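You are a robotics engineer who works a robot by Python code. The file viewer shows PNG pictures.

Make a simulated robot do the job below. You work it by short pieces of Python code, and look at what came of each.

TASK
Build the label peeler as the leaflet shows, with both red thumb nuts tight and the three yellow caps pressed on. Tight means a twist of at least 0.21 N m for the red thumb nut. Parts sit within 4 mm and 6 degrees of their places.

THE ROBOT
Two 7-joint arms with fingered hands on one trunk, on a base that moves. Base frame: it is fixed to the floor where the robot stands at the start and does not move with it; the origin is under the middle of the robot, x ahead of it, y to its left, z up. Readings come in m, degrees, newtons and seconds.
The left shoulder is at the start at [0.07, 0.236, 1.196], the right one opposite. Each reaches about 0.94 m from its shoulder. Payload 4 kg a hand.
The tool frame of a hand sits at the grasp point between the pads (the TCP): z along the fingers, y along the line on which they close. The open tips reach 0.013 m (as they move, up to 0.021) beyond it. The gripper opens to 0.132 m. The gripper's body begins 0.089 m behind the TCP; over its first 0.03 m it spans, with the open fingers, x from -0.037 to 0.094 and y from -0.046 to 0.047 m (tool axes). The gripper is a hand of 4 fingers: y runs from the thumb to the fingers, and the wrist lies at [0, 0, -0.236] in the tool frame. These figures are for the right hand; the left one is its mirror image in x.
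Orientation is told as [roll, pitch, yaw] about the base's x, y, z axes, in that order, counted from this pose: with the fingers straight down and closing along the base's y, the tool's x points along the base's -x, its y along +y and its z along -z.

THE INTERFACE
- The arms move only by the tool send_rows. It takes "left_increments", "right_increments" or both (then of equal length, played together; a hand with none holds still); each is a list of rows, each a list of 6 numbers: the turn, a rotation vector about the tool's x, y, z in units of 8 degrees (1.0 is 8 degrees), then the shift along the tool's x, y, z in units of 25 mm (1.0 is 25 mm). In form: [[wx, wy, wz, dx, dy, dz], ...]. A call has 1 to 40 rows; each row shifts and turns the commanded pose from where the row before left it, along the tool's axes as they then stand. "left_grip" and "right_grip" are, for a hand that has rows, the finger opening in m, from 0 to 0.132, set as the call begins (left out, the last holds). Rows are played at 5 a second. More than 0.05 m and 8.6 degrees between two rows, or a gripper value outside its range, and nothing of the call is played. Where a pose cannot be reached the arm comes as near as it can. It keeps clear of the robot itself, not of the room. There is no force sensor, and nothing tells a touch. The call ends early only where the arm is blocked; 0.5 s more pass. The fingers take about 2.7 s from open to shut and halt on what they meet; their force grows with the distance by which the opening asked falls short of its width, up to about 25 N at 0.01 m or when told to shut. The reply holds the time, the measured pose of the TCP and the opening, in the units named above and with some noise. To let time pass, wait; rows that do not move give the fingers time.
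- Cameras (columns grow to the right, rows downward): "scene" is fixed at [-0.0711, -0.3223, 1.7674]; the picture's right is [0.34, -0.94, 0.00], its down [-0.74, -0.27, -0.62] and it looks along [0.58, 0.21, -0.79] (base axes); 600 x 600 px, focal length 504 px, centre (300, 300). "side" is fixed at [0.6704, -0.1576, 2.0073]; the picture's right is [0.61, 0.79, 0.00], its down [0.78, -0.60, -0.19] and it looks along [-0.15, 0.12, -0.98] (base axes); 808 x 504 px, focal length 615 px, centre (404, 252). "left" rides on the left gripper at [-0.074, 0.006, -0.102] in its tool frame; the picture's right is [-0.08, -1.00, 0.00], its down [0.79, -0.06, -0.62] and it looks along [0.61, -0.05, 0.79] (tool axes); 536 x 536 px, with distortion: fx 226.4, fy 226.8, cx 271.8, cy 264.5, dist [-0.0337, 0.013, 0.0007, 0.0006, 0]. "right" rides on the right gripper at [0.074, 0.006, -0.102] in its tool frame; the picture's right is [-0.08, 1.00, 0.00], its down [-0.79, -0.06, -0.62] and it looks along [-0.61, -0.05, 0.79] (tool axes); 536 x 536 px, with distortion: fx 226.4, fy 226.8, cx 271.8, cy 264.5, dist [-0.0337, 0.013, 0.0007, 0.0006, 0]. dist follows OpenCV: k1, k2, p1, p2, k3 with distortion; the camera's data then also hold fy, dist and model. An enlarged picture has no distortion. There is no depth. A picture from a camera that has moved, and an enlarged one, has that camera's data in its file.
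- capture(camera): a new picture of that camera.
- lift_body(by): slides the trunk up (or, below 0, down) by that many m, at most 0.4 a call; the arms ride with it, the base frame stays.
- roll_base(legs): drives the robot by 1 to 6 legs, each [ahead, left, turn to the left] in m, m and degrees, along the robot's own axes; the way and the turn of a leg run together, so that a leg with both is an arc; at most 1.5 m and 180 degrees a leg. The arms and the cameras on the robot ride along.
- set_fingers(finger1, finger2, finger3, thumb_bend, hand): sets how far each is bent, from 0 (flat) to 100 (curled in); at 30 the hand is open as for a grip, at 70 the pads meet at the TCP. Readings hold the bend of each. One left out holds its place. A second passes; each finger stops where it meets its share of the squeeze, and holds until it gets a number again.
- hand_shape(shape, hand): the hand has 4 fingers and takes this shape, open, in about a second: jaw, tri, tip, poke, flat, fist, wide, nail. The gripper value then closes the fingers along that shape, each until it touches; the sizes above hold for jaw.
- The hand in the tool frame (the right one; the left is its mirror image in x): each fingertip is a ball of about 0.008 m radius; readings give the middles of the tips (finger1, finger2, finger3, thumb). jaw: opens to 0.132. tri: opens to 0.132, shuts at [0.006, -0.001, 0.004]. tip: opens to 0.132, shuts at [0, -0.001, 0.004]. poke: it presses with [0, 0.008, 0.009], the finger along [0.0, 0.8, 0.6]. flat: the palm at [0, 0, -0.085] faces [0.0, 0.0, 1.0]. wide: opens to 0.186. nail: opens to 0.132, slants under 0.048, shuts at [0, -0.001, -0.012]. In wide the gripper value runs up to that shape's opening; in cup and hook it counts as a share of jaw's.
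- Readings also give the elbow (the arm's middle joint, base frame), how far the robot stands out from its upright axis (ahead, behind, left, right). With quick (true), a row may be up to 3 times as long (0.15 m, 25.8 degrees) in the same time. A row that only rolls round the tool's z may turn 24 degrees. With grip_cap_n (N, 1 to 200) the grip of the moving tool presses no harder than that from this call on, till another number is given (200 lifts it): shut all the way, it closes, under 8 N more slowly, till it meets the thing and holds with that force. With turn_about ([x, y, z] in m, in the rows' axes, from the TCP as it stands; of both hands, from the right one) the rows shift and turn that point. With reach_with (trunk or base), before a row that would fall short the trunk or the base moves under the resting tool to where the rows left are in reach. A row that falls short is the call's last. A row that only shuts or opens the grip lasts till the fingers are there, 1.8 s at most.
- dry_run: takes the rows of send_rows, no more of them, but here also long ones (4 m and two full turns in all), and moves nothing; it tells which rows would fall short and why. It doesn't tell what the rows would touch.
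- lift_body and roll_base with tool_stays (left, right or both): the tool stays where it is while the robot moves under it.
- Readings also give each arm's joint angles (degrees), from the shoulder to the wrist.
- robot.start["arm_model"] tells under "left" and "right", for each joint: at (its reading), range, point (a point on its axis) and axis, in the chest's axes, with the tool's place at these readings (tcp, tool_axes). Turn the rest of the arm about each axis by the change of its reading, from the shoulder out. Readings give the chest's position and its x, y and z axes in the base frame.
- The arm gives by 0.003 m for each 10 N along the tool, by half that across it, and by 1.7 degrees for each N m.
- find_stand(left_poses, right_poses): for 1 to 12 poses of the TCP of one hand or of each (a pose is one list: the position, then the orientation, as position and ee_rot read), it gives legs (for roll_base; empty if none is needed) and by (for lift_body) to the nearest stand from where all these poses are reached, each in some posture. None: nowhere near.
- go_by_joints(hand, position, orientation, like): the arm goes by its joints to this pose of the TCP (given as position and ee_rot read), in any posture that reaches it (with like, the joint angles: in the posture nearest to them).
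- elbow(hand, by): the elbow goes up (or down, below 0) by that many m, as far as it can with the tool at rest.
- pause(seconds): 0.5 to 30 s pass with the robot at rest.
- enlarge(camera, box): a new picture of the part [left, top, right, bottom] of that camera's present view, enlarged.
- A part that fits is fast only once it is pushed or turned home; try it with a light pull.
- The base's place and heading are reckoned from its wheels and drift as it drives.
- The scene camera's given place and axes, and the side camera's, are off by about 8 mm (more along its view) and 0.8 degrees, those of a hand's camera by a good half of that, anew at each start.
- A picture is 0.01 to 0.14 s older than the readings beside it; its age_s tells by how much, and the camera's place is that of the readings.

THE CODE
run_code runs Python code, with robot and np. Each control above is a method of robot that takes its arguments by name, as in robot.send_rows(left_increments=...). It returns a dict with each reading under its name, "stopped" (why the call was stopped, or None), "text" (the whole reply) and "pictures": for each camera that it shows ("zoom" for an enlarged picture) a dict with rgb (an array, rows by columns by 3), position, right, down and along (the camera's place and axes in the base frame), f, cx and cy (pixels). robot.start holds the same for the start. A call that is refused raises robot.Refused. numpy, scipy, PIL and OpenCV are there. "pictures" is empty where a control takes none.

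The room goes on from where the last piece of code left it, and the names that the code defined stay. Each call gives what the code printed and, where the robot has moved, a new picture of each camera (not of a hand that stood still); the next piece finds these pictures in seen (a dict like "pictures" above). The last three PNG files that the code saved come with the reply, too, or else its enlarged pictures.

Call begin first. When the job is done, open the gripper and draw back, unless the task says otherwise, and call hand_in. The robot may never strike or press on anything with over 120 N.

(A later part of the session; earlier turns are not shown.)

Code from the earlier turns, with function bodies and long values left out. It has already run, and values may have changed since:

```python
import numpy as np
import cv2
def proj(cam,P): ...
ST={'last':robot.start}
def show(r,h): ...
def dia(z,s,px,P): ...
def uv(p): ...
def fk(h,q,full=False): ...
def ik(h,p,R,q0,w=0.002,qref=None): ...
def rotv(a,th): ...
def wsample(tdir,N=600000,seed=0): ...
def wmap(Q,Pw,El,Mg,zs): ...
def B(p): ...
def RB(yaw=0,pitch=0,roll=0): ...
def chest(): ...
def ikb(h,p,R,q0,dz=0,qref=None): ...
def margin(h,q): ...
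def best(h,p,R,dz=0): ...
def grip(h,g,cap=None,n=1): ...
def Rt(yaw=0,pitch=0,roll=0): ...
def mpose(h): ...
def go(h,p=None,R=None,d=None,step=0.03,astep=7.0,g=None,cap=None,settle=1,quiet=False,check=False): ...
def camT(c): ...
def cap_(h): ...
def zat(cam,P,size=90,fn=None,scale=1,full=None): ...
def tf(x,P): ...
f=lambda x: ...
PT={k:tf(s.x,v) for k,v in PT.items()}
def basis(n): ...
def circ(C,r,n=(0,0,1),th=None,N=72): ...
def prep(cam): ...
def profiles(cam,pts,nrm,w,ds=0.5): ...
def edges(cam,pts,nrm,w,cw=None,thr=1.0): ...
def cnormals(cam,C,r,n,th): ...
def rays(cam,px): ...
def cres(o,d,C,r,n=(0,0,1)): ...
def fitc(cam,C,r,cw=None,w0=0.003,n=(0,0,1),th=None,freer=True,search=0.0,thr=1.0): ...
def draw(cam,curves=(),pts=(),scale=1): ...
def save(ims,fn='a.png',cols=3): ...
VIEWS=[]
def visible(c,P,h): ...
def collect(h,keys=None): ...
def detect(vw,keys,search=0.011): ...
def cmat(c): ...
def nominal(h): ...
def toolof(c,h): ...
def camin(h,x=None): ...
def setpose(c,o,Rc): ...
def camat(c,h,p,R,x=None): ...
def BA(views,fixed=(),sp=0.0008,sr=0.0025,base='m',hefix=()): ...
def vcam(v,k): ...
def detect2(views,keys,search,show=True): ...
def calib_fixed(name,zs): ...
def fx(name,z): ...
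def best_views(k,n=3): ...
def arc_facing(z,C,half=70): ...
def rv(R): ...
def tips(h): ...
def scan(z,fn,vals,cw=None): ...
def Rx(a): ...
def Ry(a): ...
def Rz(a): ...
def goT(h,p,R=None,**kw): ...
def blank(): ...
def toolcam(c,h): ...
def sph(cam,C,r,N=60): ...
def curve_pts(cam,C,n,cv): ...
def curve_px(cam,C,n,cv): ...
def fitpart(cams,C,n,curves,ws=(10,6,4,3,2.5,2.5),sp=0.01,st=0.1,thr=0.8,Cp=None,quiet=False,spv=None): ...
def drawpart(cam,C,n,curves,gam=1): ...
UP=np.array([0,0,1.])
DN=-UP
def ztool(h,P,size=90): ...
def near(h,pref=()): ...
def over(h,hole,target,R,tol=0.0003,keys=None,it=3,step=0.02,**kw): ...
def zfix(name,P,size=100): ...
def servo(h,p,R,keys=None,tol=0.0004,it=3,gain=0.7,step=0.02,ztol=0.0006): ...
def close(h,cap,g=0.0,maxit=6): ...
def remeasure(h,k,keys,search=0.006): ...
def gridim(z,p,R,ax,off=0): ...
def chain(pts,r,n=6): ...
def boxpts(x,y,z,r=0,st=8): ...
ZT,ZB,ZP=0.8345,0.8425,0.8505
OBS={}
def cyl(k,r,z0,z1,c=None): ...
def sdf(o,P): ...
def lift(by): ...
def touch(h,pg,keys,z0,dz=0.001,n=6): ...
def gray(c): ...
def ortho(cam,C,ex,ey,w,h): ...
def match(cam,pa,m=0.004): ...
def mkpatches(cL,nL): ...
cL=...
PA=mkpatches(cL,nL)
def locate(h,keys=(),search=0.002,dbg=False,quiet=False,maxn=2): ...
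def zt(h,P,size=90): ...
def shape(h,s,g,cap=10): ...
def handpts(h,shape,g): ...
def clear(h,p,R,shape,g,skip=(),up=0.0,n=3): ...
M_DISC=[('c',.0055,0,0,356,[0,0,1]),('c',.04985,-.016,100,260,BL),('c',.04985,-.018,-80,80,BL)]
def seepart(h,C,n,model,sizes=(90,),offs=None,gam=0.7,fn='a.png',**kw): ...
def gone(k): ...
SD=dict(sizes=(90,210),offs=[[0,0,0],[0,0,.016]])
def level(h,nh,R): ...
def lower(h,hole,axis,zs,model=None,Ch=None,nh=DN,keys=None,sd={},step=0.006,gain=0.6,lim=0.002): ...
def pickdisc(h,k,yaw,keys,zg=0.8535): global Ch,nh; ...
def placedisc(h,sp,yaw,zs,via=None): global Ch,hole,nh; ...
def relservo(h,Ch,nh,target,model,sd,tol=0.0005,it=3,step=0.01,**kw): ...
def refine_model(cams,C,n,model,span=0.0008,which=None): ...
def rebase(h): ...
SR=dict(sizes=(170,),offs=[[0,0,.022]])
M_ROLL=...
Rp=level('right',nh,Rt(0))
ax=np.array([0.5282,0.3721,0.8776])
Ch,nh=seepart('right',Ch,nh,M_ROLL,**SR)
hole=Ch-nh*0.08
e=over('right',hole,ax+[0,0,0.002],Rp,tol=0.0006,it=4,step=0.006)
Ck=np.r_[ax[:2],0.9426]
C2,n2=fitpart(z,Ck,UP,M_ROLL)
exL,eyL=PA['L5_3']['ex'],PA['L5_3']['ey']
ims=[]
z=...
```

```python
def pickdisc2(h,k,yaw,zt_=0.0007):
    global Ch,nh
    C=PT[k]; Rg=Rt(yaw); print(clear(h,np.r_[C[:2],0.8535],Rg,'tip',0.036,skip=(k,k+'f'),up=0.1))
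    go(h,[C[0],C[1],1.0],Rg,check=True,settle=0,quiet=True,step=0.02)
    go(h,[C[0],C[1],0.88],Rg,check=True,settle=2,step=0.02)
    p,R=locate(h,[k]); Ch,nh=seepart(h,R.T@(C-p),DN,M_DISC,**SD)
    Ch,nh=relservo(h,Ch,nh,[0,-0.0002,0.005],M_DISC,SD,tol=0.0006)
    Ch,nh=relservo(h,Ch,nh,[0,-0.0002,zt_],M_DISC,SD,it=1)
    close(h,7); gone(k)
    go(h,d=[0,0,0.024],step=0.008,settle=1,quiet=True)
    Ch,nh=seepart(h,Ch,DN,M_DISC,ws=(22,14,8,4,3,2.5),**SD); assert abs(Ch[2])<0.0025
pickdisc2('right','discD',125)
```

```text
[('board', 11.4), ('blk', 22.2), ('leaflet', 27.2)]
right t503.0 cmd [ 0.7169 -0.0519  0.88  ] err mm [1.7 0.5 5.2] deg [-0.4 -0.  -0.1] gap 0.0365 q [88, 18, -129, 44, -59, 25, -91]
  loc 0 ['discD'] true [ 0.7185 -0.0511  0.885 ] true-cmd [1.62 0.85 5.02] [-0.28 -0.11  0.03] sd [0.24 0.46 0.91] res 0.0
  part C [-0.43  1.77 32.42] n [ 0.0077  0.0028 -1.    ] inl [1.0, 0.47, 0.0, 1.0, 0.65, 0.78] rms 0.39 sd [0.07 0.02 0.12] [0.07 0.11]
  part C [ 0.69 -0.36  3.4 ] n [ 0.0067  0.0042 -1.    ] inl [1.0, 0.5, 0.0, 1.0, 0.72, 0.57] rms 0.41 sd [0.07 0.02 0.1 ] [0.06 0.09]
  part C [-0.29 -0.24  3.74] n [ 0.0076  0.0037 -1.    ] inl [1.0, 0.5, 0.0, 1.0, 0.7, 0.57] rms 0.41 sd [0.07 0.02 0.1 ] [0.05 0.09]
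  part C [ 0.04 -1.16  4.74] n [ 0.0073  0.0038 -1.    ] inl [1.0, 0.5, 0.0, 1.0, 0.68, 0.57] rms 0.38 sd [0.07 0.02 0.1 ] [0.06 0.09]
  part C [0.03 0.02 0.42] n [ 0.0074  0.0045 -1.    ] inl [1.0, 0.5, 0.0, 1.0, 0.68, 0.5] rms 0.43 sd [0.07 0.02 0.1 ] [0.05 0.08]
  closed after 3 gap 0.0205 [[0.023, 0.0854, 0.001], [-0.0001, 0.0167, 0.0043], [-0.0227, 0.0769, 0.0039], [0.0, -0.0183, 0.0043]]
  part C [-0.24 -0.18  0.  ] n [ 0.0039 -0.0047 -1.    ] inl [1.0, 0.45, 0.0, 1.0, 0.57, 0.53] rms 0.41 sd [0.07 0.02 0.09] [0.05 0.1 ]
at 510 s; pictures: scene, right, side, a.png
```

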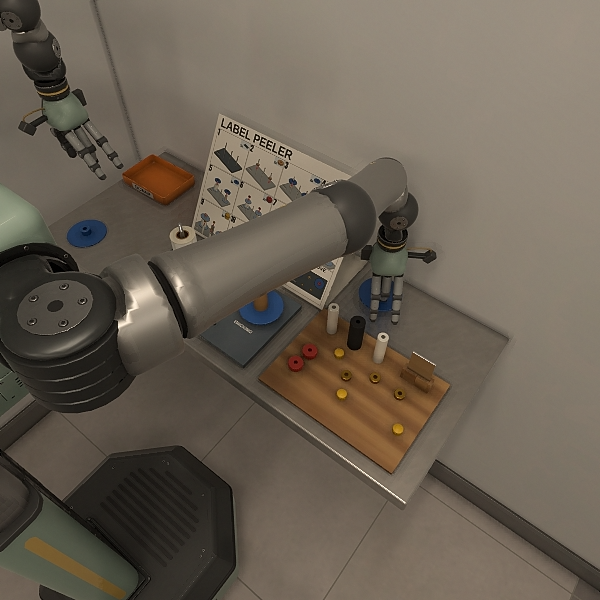

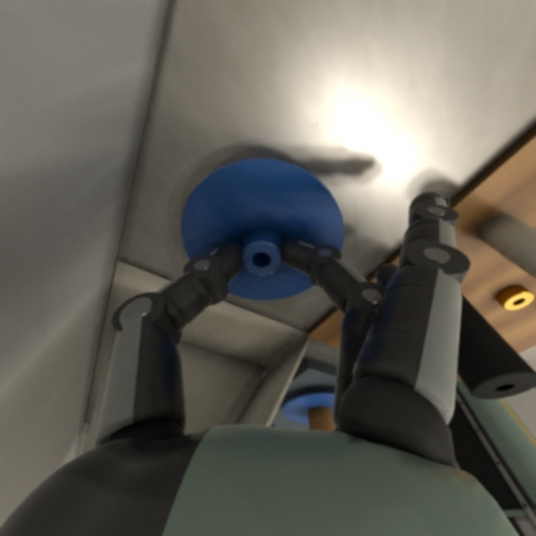

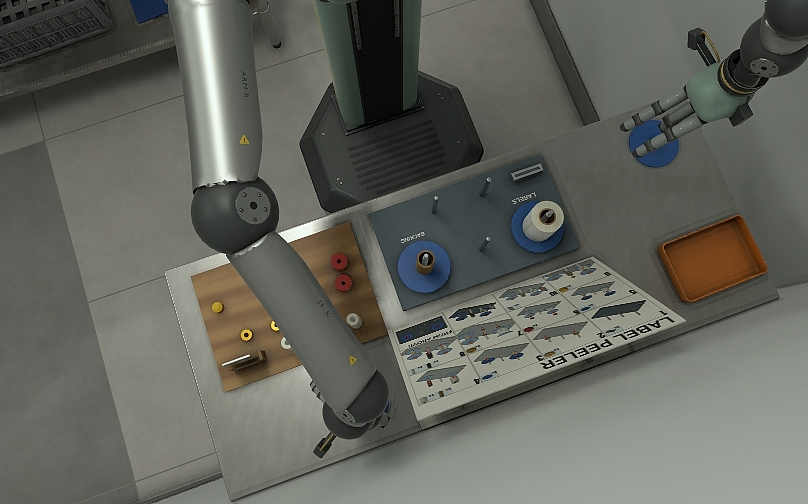

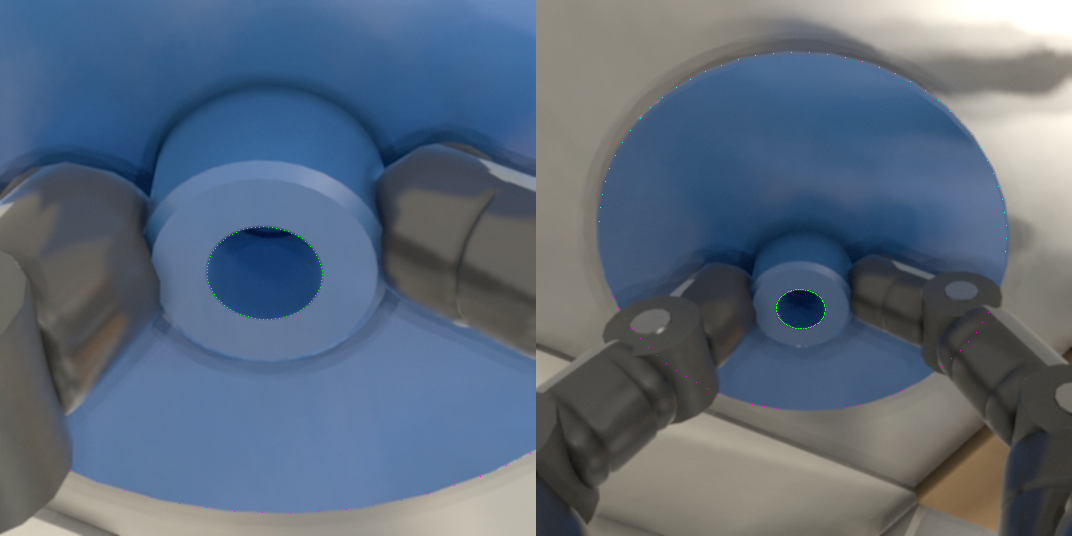

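```python
for yaw in range(-40,60,10): print(yaw,clear('right',np.r_[PT['spR'][:2],0.9605],Rt(yaw),'tip',0.036,skip=('spR','coreR'),up=0.05))
go('right',[0.705,-0.07,1.02],step=0.02,settle=0,quiet=True,check=True)
go('right',[0.55,-0.06,1.03],Rt(70),step=0.02,settle=0,quiet=True,check=True)
def placedisc(h,sp,yaw,zs):
    global Ch,nh,hole
    go(h,[PT[sp][0],PT[sp][1],1.02],Rt(yaw),step=0.02,astep=6,settle=2,check=True)
    locate(h,near(h)); rebase(h); Ch,nh=seepart(h,Ch,nh,M_DISC,**SD); assert abs(Ch[2])<0.003
    Rp=level(h,nh,Rt(yaw)); hole=Ch-nh*0.018
    e=over(h,hole,PT[sp]+[0,0,0.003],Rp,tol=0.0007,it=4); assert np.linalg.norm(e[:2])<0.0012
    return lower(h,hole,PT[sp],zs,M_DISC,Ch,nh,sd=SD,gain=0.5,step=0.006)
ok=placedisc('right','spR',-30,[0.968,0.957,0.950,0.9435])
```

```text
-40 [('pinB', 33.9), ('leaflet', 61.7), ('dR', 70.7)]
-30 [('pinB', 19.8), ('dR', 70.7), ('leaflet', 72.6)]
-20 [('pinB', 10.0), ('dR', 70.7), ('dRf', 84.5)]
-10 [('pinB', 11.2), ('dR', 70.7), ('pinR', 75.5)]
0 [('pinB', 14.5), ('pinR', 61.8), ('dR', 70.7)]
10 [('pinB', 8.9), ('pinR', 47.7), ('pinL', 67.8)]
20 [('pinB', 16.1), ('pinR', 34.2), ('pinL', 65.6)]
30 [('pinR', 19.3), ('pinB', 29.0), ('pinL', 70.6)]
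40 [('pinR', 8.0), ('pinB', 43.8), ('pinL', 65.8)]
50 [('pinR', 8.4), ('pinB', 57.4), ('pinL', 67.2)]
right t518.6 cmd [0.5247 0.1418 1.02  ] err mm [-1.   0.8  2.4] deg [-0.1 -0.1 -0.1] gap 0.0208 q [108, 24, -114, 109, -69, 10, 113]
  loc 11 ['pinB', 'redB'] true [0.5234 0.1424 1.0221] true-cmd [-1.31  0.55  2.06] [ 0.    0.03 -0.12] sd [0.08 0.09 0.08] res 1.0
  part C [-0.01  0.03 -0.23] n [ 0.0056  0.0035 -1.    ] inl [1.0, 0.4, 0.0, 1.0, 0.57, 0.35] rms 0.37 sd [0.09 0.02 0.12] [0.06 0.1 ]
  over: err mm [ 0.58 -0.33  0.86] n (8, 2) true-cmd [ 0.5 -0.2  0.9] [-0.34 -0.1  -0.05]
z 0.9680 err mm [ 0.84 -0.04 -0.67] n (7, 2) true-cmd [ 1.1 -0.1  0.2] gap 0.0213
  part C [ 0.17  0.38 -0.56] n [ 0.0061  0.0142 -0.9999] inl [1.0, 0.42, 0.0, 1.0, 0.47, 0.33] rms 0.39 sd [0.1  0.02 0.13] [0.07 0.11]
z 0.9570 err mm [-0.37 -0.66 -0.92] n (7, 2) true-cmd [ 0.3 -0.7 -0.7] gap 0.0213
  part C [ 0.15  0.38 -0.55] n [ 0.0059  0.0142 -0.9999] inl [0.69, 0.4, 0.0, 0.67, 0.53, 0.3] rms 0.50 sd [0.1  0.02 0.13] [0.07 0.11]
z 0.9500 err mm [ 0.53 -0.05 -0.15] n (6, 2) true-cmd [ 1.  -0.4 -0.9] gap 0.0213
  part C [ 0.04  0.33 -0.34] n [ 0.0079  0.0128 -0.9999] inl [0.66, 0.4, 0.0, 0.58, 0.45, 0.42] rms 0.60 sd [0.09 0.02 0.12] [0.07 0.13]
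z 0.9435 err mm [0.32 0.28 0.32] n (6, 2) true-cmd [ 1.1 -0.1 -0.6] gap 0.0214
  part C [ 0.13  0.3  -0.49] n [ 0.0056  0.0147 -0.9999] inl [0.58, 0.4, 0.0, 0.55, 0.47, 0.38] rms 0.62 sd [0.1  0.03 0.14] [0.07 0.12]
at 523 s; pictures: scene, right, side, a.png
```

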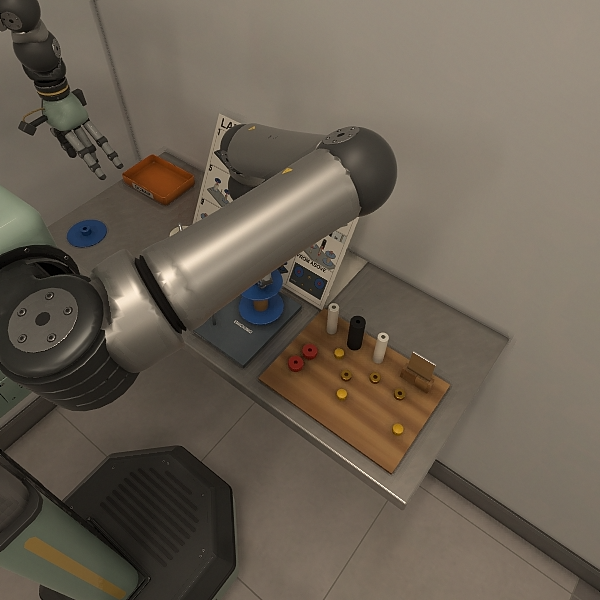

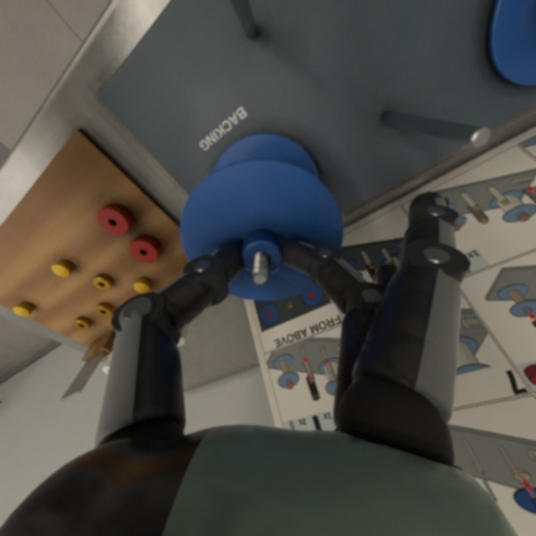

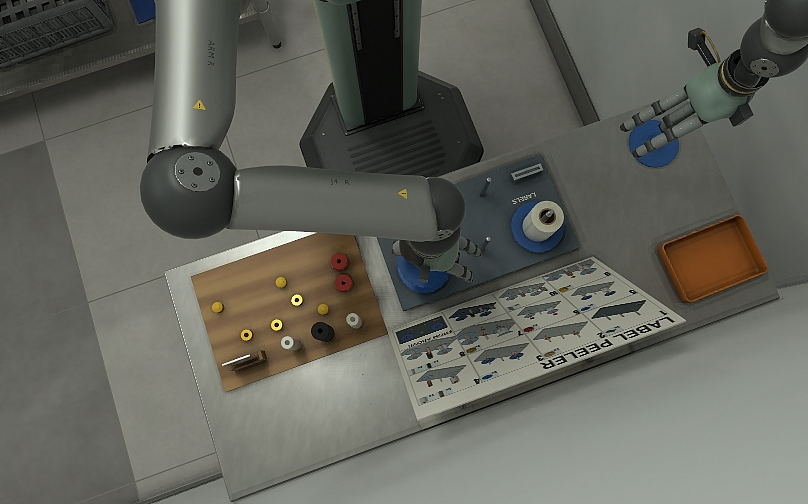

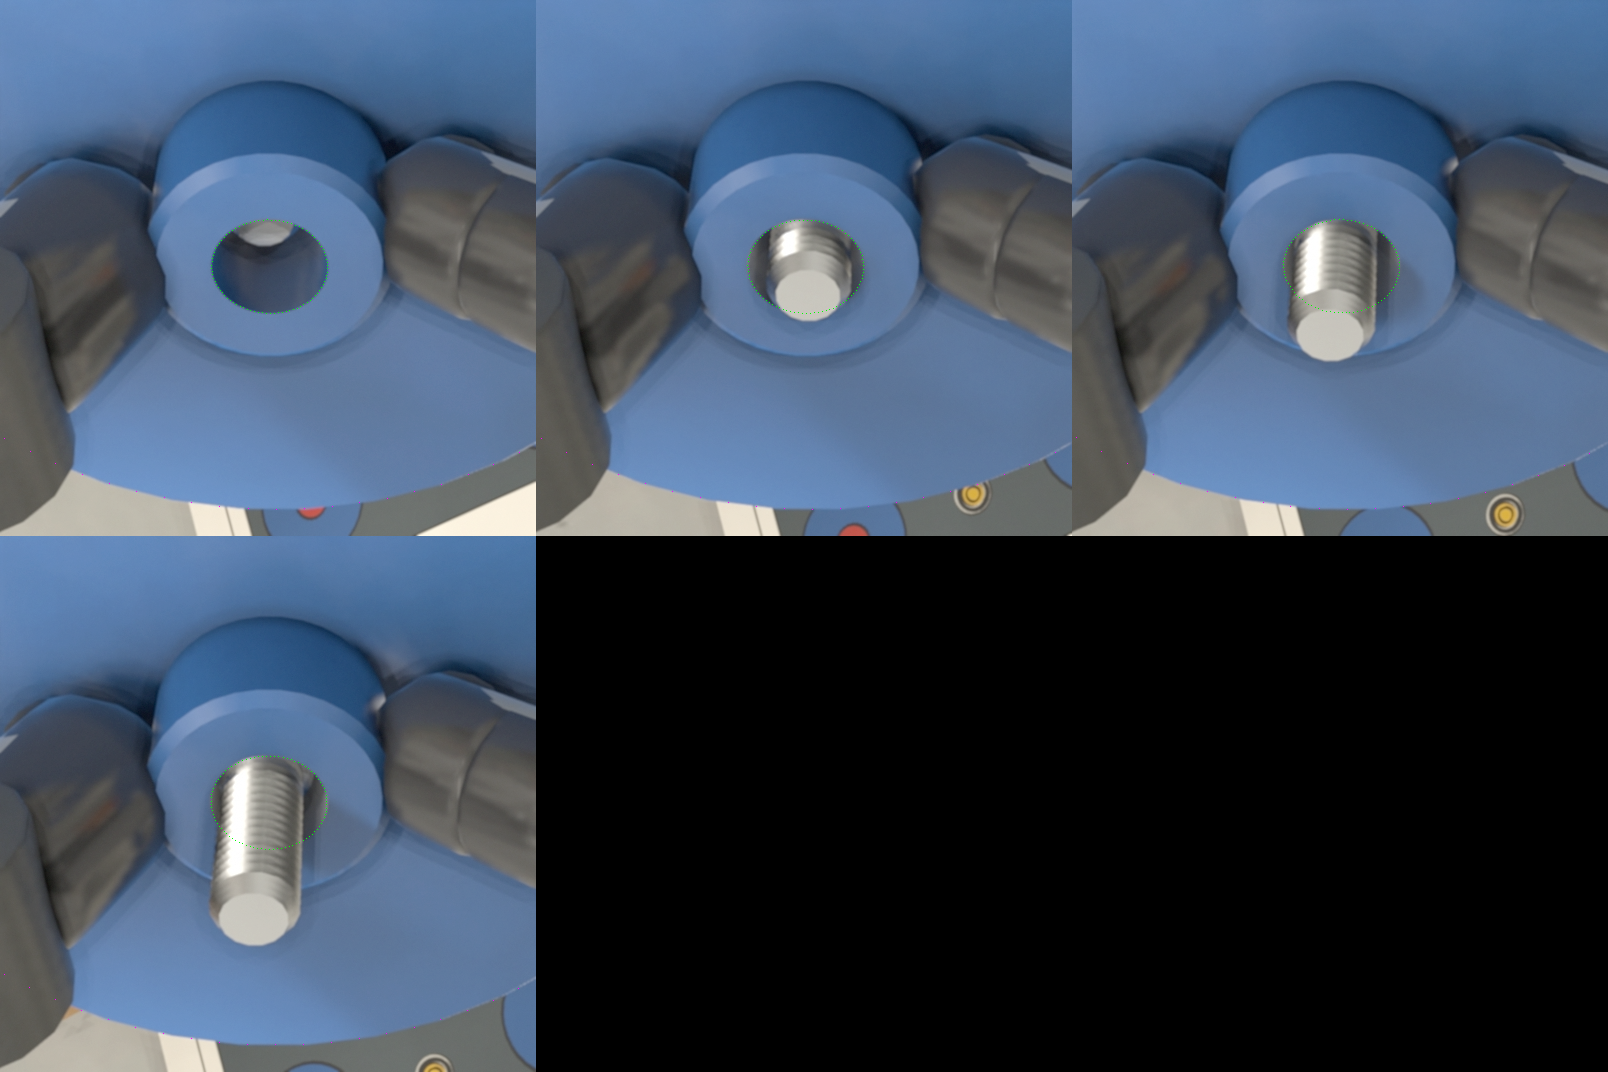

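```python
grip('right',0.036); grip('right',0.036,n=2)
go('right',d=[0,0,0.08],step=0.02,settle=0,quiet=True)
go('right',[0.47,-0.12,1.06],Rt(30),check=True,settle=0,quiet=True)
cyl('uR',.012,.94,.9606,PT['spR']); cyl('uRf',.05,.9426,.9456,PT['spR'])
grip('left',0.036); grip('left',0.036,n=2)
pickdisc2('left','discC',150,zt_=0.0004); print(uv(np.array(ST['last']['left_elbow'])))
for yaw in range(140,240,10): print(yaw,clear('left',np.r_[PT['spL'][:2],0.9605],Rt(yaw),'tip',0.036,skip=('spL','rollL'),up=0.05))
```

```text
[('plate', 115.7), ('slot', 127.9), ('tray', 155.5)]
left t537.0 cmd [0.4499 0.6631 0.88  ] err mm [ 1.7  3.4 -0.9] deg [-0.2  0.1  0.2] gap 0.0364 q [96, 73, -126, 108, -60, -7, 4]
  loc 0 ['discC'] true [0.4518 0.6655 0.8791] true-cmd [ 1.88  2.41 -0.91] [-0.11  0.02  0.21] sd [0.43 0.27 0.93] res 0.0
  part C [-0.4   2.97 26.44] n [-0.003   0.0018 -1.    ] inl [1.0, 0.38, 0.0, 1.0, 0.62, 0.7] rms 0.44 sd [0.06 0.02 0.12] [0.07 0.1 ]
  part C [-1.33 -0.68  4.95] n [-0.0035  0.0027 -1.    ] inl [1.0, 0.47, 0.0, 1.0, 0.65, 0.47] rms 0.46 sd [0.07 0.02 0.1 ] [0.06 0.1 ]
  part C [-0.93 -0.64  4.83] n [-0.0006  0.0024 -1.    ] inl [1.0, 0.47, 0.0, 1.0, 0.65, 0.35] rms 0.35 sd [0.08 0.02 0.13] [0.06 0.09]
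  part C [ 0.69 -1.51  4.71] n [-0.0021  0.0028 -1.    ] inl [1.0, 0.33, 0.0, 1.0, 0.62, 0.28] rms 0.41 sd [0.08 0.02 0.11] [0.06 0.09]
  part C [0.43 0.61 1.04] n [-0.0044  0.0032 -1.    ] inl [1.0, 0.47, 0.0, 1.0, 0.65, 0.45] rms 0.43 sd [0.07 0.02 0.1 ] [0.05 0.09]
  closed after 3 gap 0.0206 [[-0.0228, 0.0878, 0.0002], [-0.0004, 0.0168, 0.0051], [0.0231, 0.0839, 0.0017], [-0.0001, -0.0197, 0.0033]]
  part C [ 0.53 -1.04  0.48] n [ 0.0011  0.009  -1.    ] inl [1.0, 0.38, 0.0, 1.0, 0.53, 0.55] rms 0.41 sd [0.06 0.02 0.09] [0.06 0.1 ]
[0.2401 0.8002 1.3283]
140 [('pinL', 11.5), ('pinB', 41.5), ('dL', 70.7)]
150 [('pinL', 18.2), ('pinB', 26.5), ('dL', 70.7)]
160 [('pinB', 14.3), ('pinL', 32.0), ('dL', 70.7)]
170 [('pinB', 8.9), ('pinL', 46.8), ('uRf', 70.5)]
180 [('pinB', 16.7), ('pinL', 60.7), ('dL', 70.7)]
190 [('pinB', 10.0), ('uRf', 70.2), ('dL', 70.7)]
200 [('pinB', 11.1), ('dL', 70.7), ('uRf', 72.0)]
210 [('pinB', 22.0), ('leaflet', 70.5), ('dL', 70.7)]
220 [('pinB', 36.5), ('leaflet', 59.9), ('dL', 70.7)]
230 [('pinB', 50.5), ('leaflet', 51.6), ('dL', 70.7)]
at 545 s; pictures: scene, right, left, side, a.png
```

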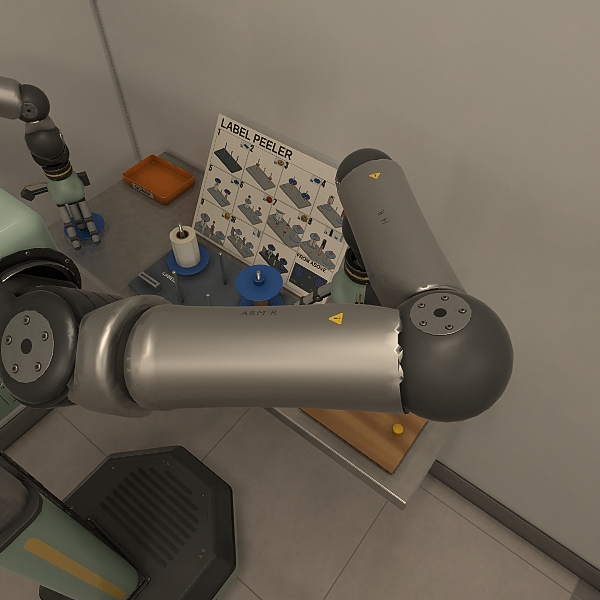

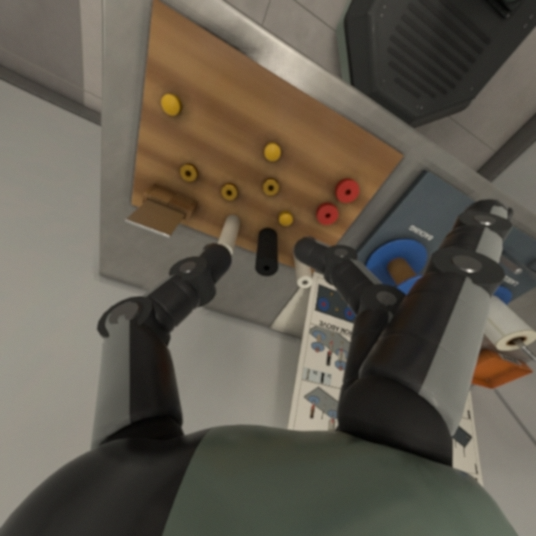

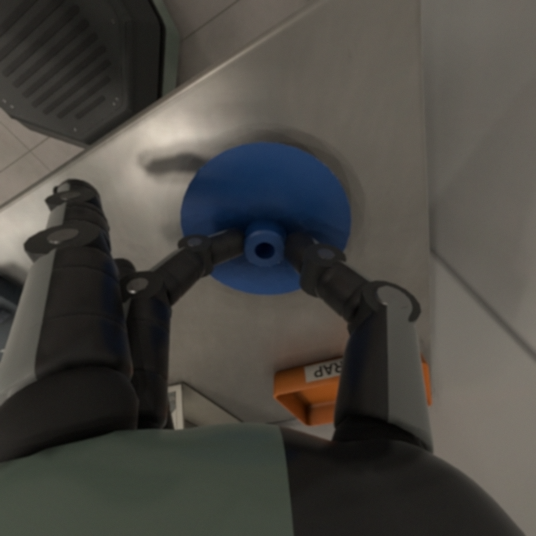

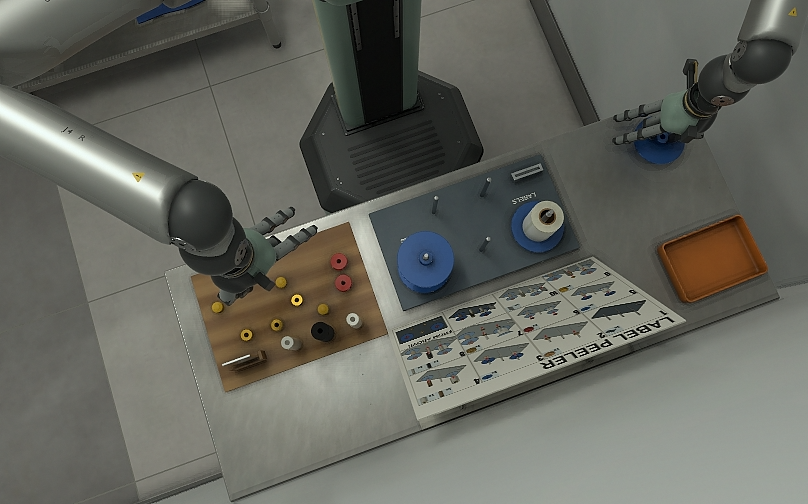

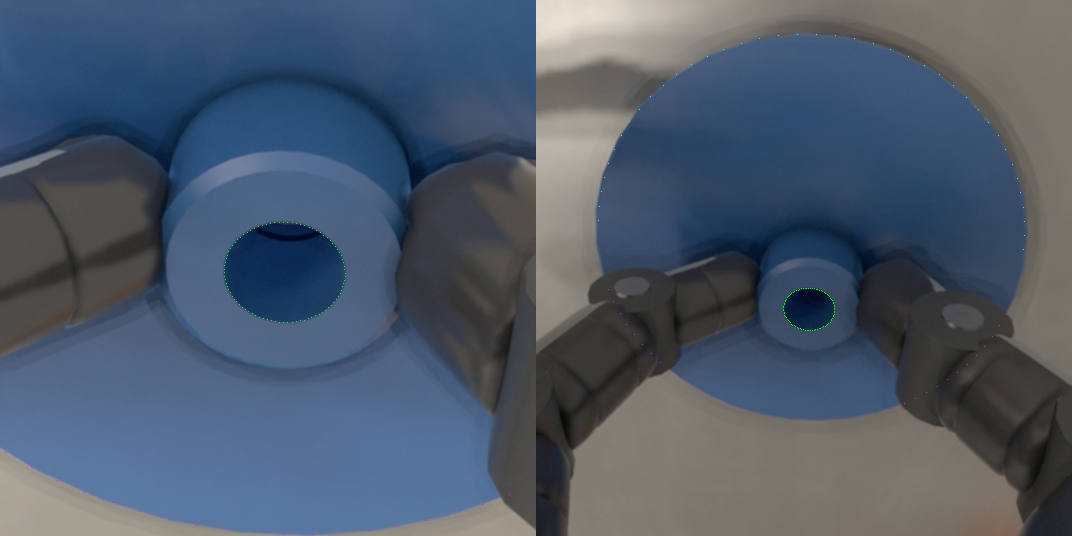

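```python
go('left',[0.47,0.62,1.03],step=0.02,settle=0,quiet=True,check=True)
ok=placedisc('left','spL',155,[0.968,0.957,0.950,0.9435]); assert ok
grip('left',0.036); grip('left',0.036,n=2)
go('left',d=[0,0,0.08],step=0.02,settle=0,quiet=True)
go('left',[0.48,0.60,1.08],Rt(180),check=True,settle=0,quiet=True)
cyl('uL',.012,.94,.9606,PT['spL']); cyl('uLf',.05,.9426,.9456,PT['spL'])
ims=[]
for sp in('spR','spL'):
    Ck=np.r_[PT[sp][:2],0.9606]; za,zb_=zfix('side',Ck-[0,0,.02]),zfix('scene',Ck-[0,0,.02])
    C2,n2=fitpart([za,zb_],Ck,UP,M_DISC,ws=(5,3,2.5,2.5)); ims+=[drawpart(za,C2,n2,M_DISC)[:,150:650],drawpart(zb_,C2,n2,M_DISC)[50:554]]
save(ims,'b.png',2)
```

```text
left t550.6 cmd [0.5282 0.3716 1.02  ] err mm [ 1.7  1.2 -0.9] deg [-0.2 -0.   0. ] gap 0.0205 q [107, 30, -113, 110, -71, 9, 54]
  loc 16 ['pinB'] true [0.5307 0.3731 1.0194] true-cmd [ 2.54  1.55 -0.59] [-0.16  0.04  0.09] sd [0.13 0.14 0.14] res 2.8
  part C [ 0.38 -1.02  0.08] n [ 0.0069  0.0128 -0.9999] inl [0.97, 0.42, 0.0, 0.98, 0.57, 0.3] rms 0.43 sd [0.08 0.02 0.12] [0.06 0.1 ]
  over: err mm [-0.46  0.84 -1.14] n (15, 1) true-cmd [-0.5  0.7 -1.1] [ 0.39 -0.14  0.11]
  over: err mm [ 0.01 -0.51  0.17] n (16, 1) true-cmd [-0.5  0.2 -1. ] [ 0.34 -0.13  0.07]
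z 0.9680 err mm [-0.33  0.39  0.55] n (16, 1) true-cmd [-0.8  0.9 -0.4] gap 0.0206
  part C [ 0.2  -0.23 -0.12] n [ 0.0022  0.0469 -0.9989] inl [1.0, 0.42, 0.0, 1.0, 0.57, 0.25] rms 0.35 sd [0.1  0.01 0.14] [0.07 0.1 ]
z 0.9570 err mm [-0.03  0.33 -0.47] n (16, 1) true-cmd [-0.7  1.  -0.9] gap 0.0204
  part C [ 0.42 -0.44  0.25] n [ 0.0018  0.043  -0.9991] inl [0.7, 0.42, 0.0, 0.58, 0.57, 0.28] rms 0.63 sd [0.09 0.02 0.13] [0.07 0.11]
z 0.9500 err mm [0.09 0.71 0.13] n (16, 1) true-cmd [-0.6  1.5 -0.8] gap 0.0203
  part C [ 0.98 -0.36  0.79] n [ 0.0034  0.0448 -0.999 ] inl [0.33, 0.42, 0.0, 0.35, 0.55, 0.4] rms 0.74 sd [0.07 0.03 0.12] [0.07 0.12]
z 0.9435 err mm [ 0.09 -0.04 -0.08] n (13, 1) true-cmd [-0.5  1.1 -0.8] gap 0.0197
  part C [ 1.01 -0.56  1.01] n [-0.0021  0.031  -0.9995] inl [0.57, 0.42, 0.0, 0.35, 0.53, 0.38] rms 0.65 sd [0.07 0.02 0.11] [0.06 0.11]
  part C [524.84 142.04 960.3 ] n [-0.0013 -0.0009  1.    ] inl [0.74, 1.0, 0.38, 0.71, 1.0, 0.75] rms 0.62 sd [0.05 0.05 0.09] [0.12 0.12]
  part C [528.28 371.05 960.39] n [-0.0017  0.0006  1.    ] inl [0.74, 1.0, 0.45, 0.66, 1.0, 0.97] rms 0.49 sd [0.04 0.06 0.09] [0.12 0.11]
at 562 s; pictures: scene, left, side, a.png, b.png
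```

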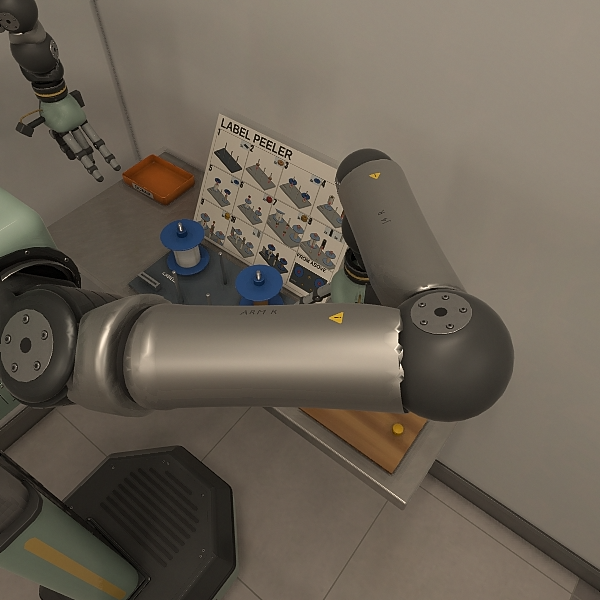

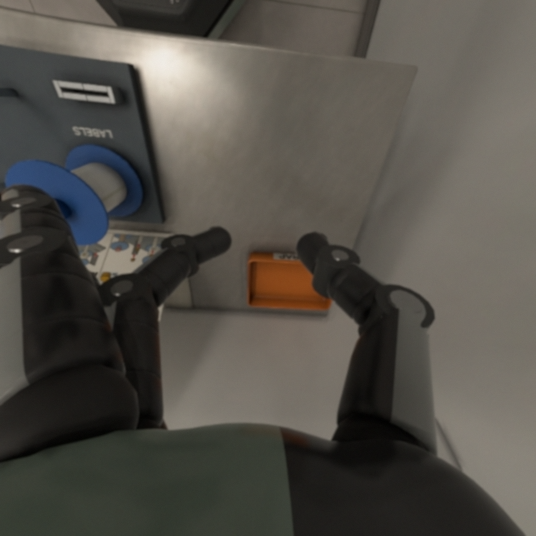

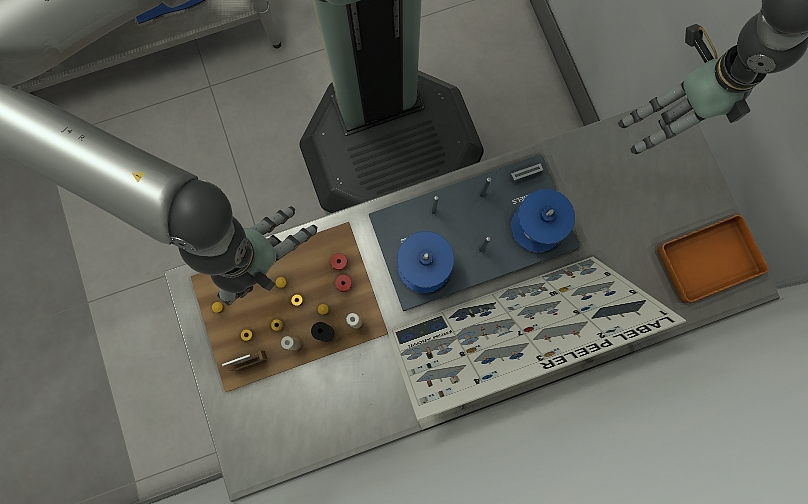

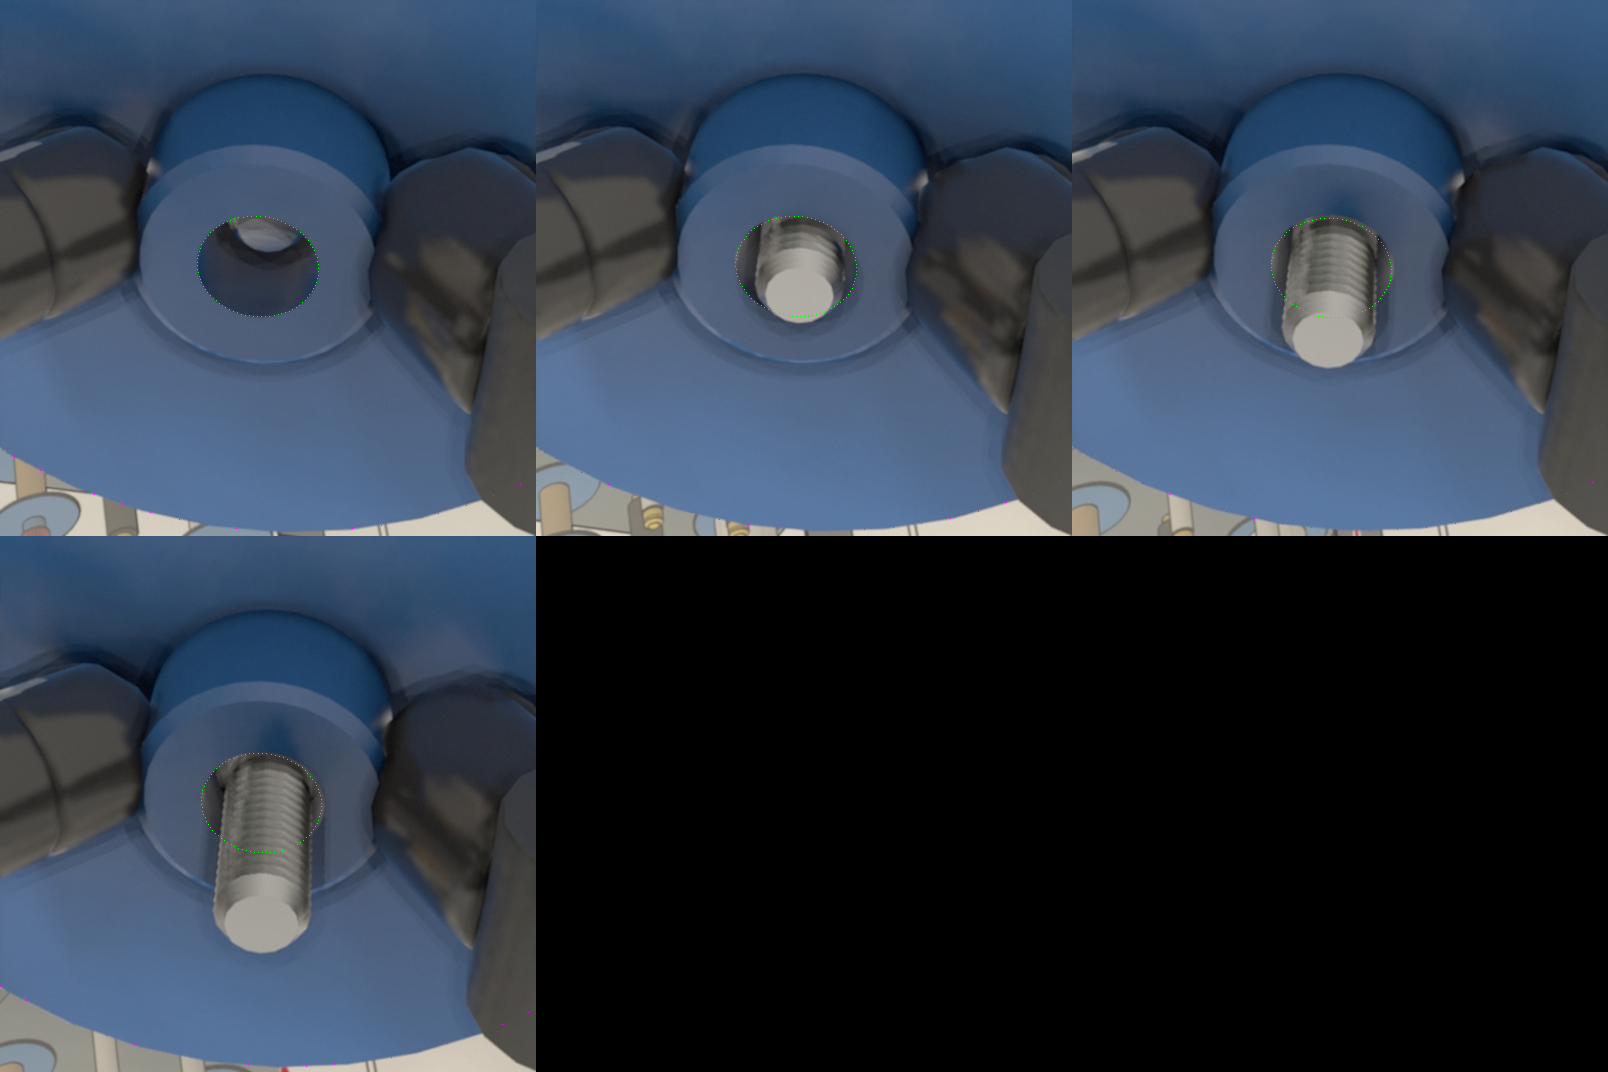

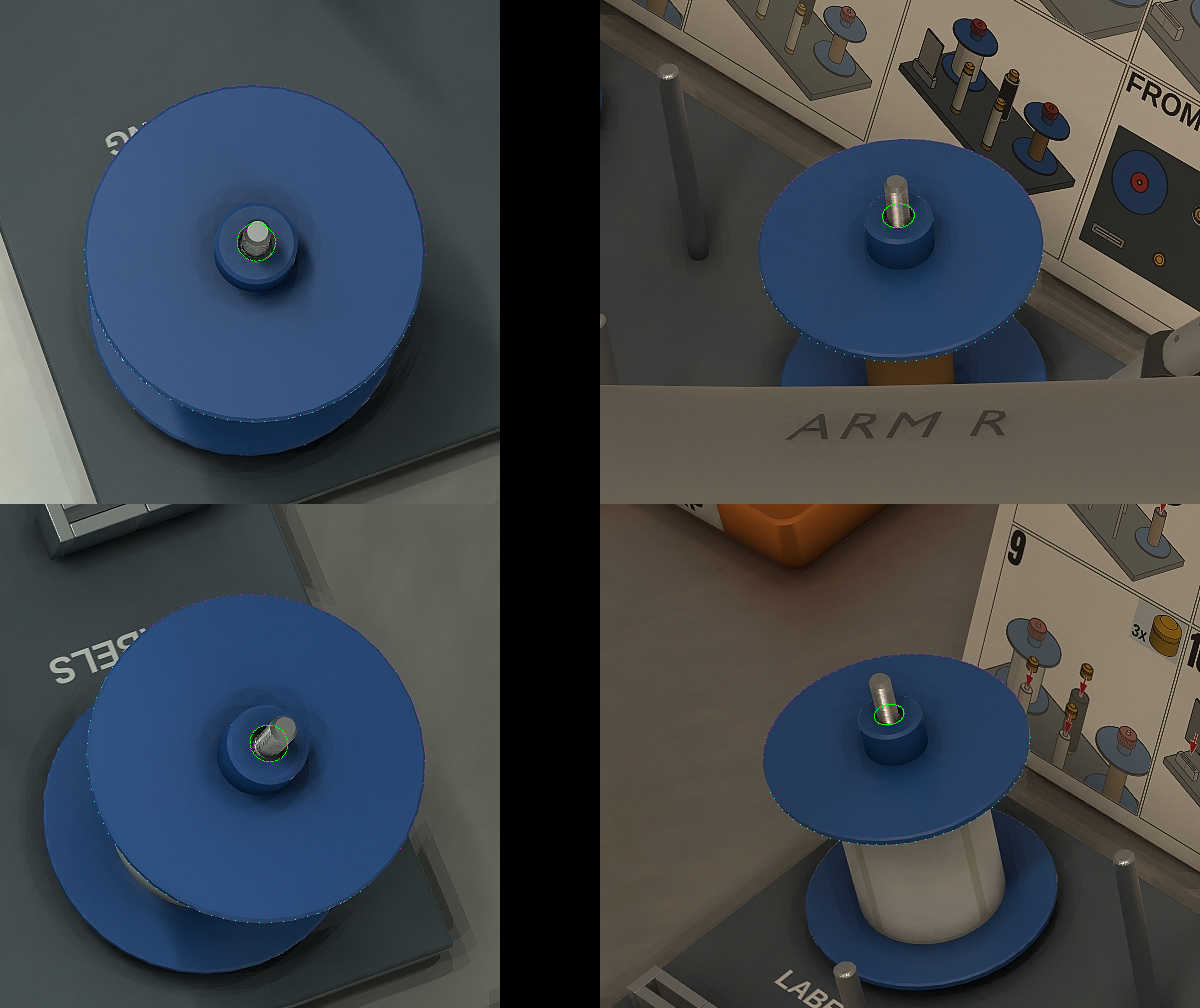

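```python
def bestyaw(k,z,shape_,g,skip=(),h='right',yaws=range(-80,255,5),top=5):
    out=[(clear(h,np.r_[PT[k][:2],z],Rt(y),shape_,g,skip=(k,'board')+tuple(skip),up=0.06,n=2),y) for y in yaws]
    out.sort(key=lambda t:-t[0][0][1]); print(k,shape_,[(y,c) for c,y in out[:top]]); return out[0][1]
bestyaw('redA',0.8574,'tip',0.044); bestyaw('redB',0.8574,'tip',0.044,skip=('redA',))
cams=[vcam(v,'redA') for v in VIEWS if 'redA' in v['obs']][:8]
M_NUT=[('c',.0043,0,0,356,[1,0,0]),('c',.0153,-.0005,105,255,[-.7,.7,0]),('c',.0155,-.0008,-70,70,[-1,0,0]),('c',.0155,-.0139,-65,65,None)]
refine_model(cams,PT['redA'],UP,M_NUT,which='rrrz')
```

```text
redA tip [(150, [('redB', 16.1), ('capB', 16.8)]), (145, [('redB', 13.5), ('capB', 24.0)]), (140, [('redB', 10.9), ('capB', 31.7)]), (155, [('capB', 10.5), ('redB', 18.6)]), (135, [('redB', 8.2), ('capB', 39.2)])]
redB tip [(125, [('whA', 23.9), ('capB', 24.3)]), (120, [('whA', 20.1), ('blk', 30.0)]), (130, [('capB', 17.3), ('whA', 23.9)]), (115, [('whA', 15.8), ('blk', 34.1)]), (60, [('plate', 14.4), ('capA', 14.9)])]
  curve 0 ('c', 0.0043, 0) delta mm [-0.   -0.   -0.03 -0.03  0.03  0.01  0.02 -0.02]
  curve 1 ('c', 0.0153, -0.0005) delta mm [0.22 0.32 0.35 0.15 0.19 0.17 0.3  0.32]
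  curve 2 ('c', 0.0155, -0.0008) delta mm [-0.08 -0.64  0.23 -0.03  0.    0.02  0.2   0.25]
  curve 3 ('c', 0.0155, -0.0139) delta mm [-0.14  0.92 17.02 -0.39 -0.2  -0.48 -2.51 -5.21]
at 562 s; pictures: none, as the robot has not moved
```

```python
M_NUT=[('c',.0043,0,0,356,[1,0,0]),('c',.01555,-.0005,105,255,[-.7,.7,0]),('c',.0155,-.0008,-70,70,[-1,0,0])]
def picksmall(h,k,yaw,zg,g,cap,keys,model,sd={},yoff=-0.0003,dztop=0.0):
    global Ch,nh
    C=PT[k]; Rg=Rt(yaw); off=Rg@np.array([0,yoff,0]); xy=(C-off)[:2]
    go(h,[xy[0],xy[1],1.0],Rg,check=True,settle=0,quiet=True,g=g,cap=10)
    go(h,[xy[0],xy[1],zg+0.03],Rg,check=True,settle=2,step=0.02)
    locate(h,keys); rebase(h)
    servo(h,np.r_[xy,zg+0.004],Rg,keys,tol=0.0005,it=4)
    goT(h,np.r_[xy,zg],Rg,settle=2,quiet=True); p,R=locate(h,keys)
    Ch=R.T@(C-p); print('expected',np.round(Ch*1e3,2),np.round(R.T@UP,4))
    Ch,nh=seepart(h,Ch,DN,model,fn=None,**sd); im0=ST['ims'][0]
    close(h,cap); gone(k)
    go(h,d=[0,0,0.024],step=0.008,settle=2,quiet=True)
    C0=Ch; Ch,nh=seepart(h,Ch,DN,model,ws=(22,14,8,4,3,2.5),fn=None,**sd); save([im0]+ST['ims']); assert abs(Ch[2]-C0[2])<0.0025
picksmall('right','redA',150,0.8577,0.044,4,['redA','redB','brA','whA','blk'],M_NUT)
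```

```text
right t567.9 cmd [ 0.458  -0.0053  0.8877] err mm [ 0.8 -0.9  2.5] deg [-0.3  0.1  0.1] gap 0.0444 q [96, 47, -124, 118, -62, -10, -84]
  loc 0 ['redA', 'redB', 'brA'] true [ 0.4588 -0.0058  0.8896] true-cmd [ 0.77 -0.46  1.86] [-0.24 -0.02  0.15] sd [0.04 0.05 0.07] res 0.8
  servo err mm [ 0.28 -0.07 -0.32] n (0, 3) tries 1 true-cmd [ 0.3 -0.1 -0.3] [-0.21  0.06  0.14]
  loc 0 ['redA', 'redB', 'brA'] true [ 0.4583 -0.0054  0.8574] true-cmd [ 0.57 -0.09 -0.59] [-0.3   0.04  0.15] sd [0.02 0.02 0.05] res 0.2
expected [-0.26 -0.18  0.93] [ 0.002   0.0049 -1.    ]
  part C [-0.31 -0.18  1.03] n [-0.0039  0.0001 -1.    ] inl [1.0, 0.97, 0.8] rms 0.52 sd [0.19 0.03 0.26] [0.27 0.21]
  closed after 3 gap 0.0286 [[0.0226, 0.0943, -0.0049], [0.0001, 0.0209, 0.0058], [-0.0233, 0.0932, -0.0037], [-0.0005, -0.0251, 0.0021]]
  part C [ 0.41 -0.63  0.2 ] n [-0.017   0.002  -0.9999] inl [1.0, 0.62, 0.69] rms 0.57 sd [0.2  0.04 0.28] [0.28 0.31]
at 573 s; pictures: scene, right, side, a.png
```

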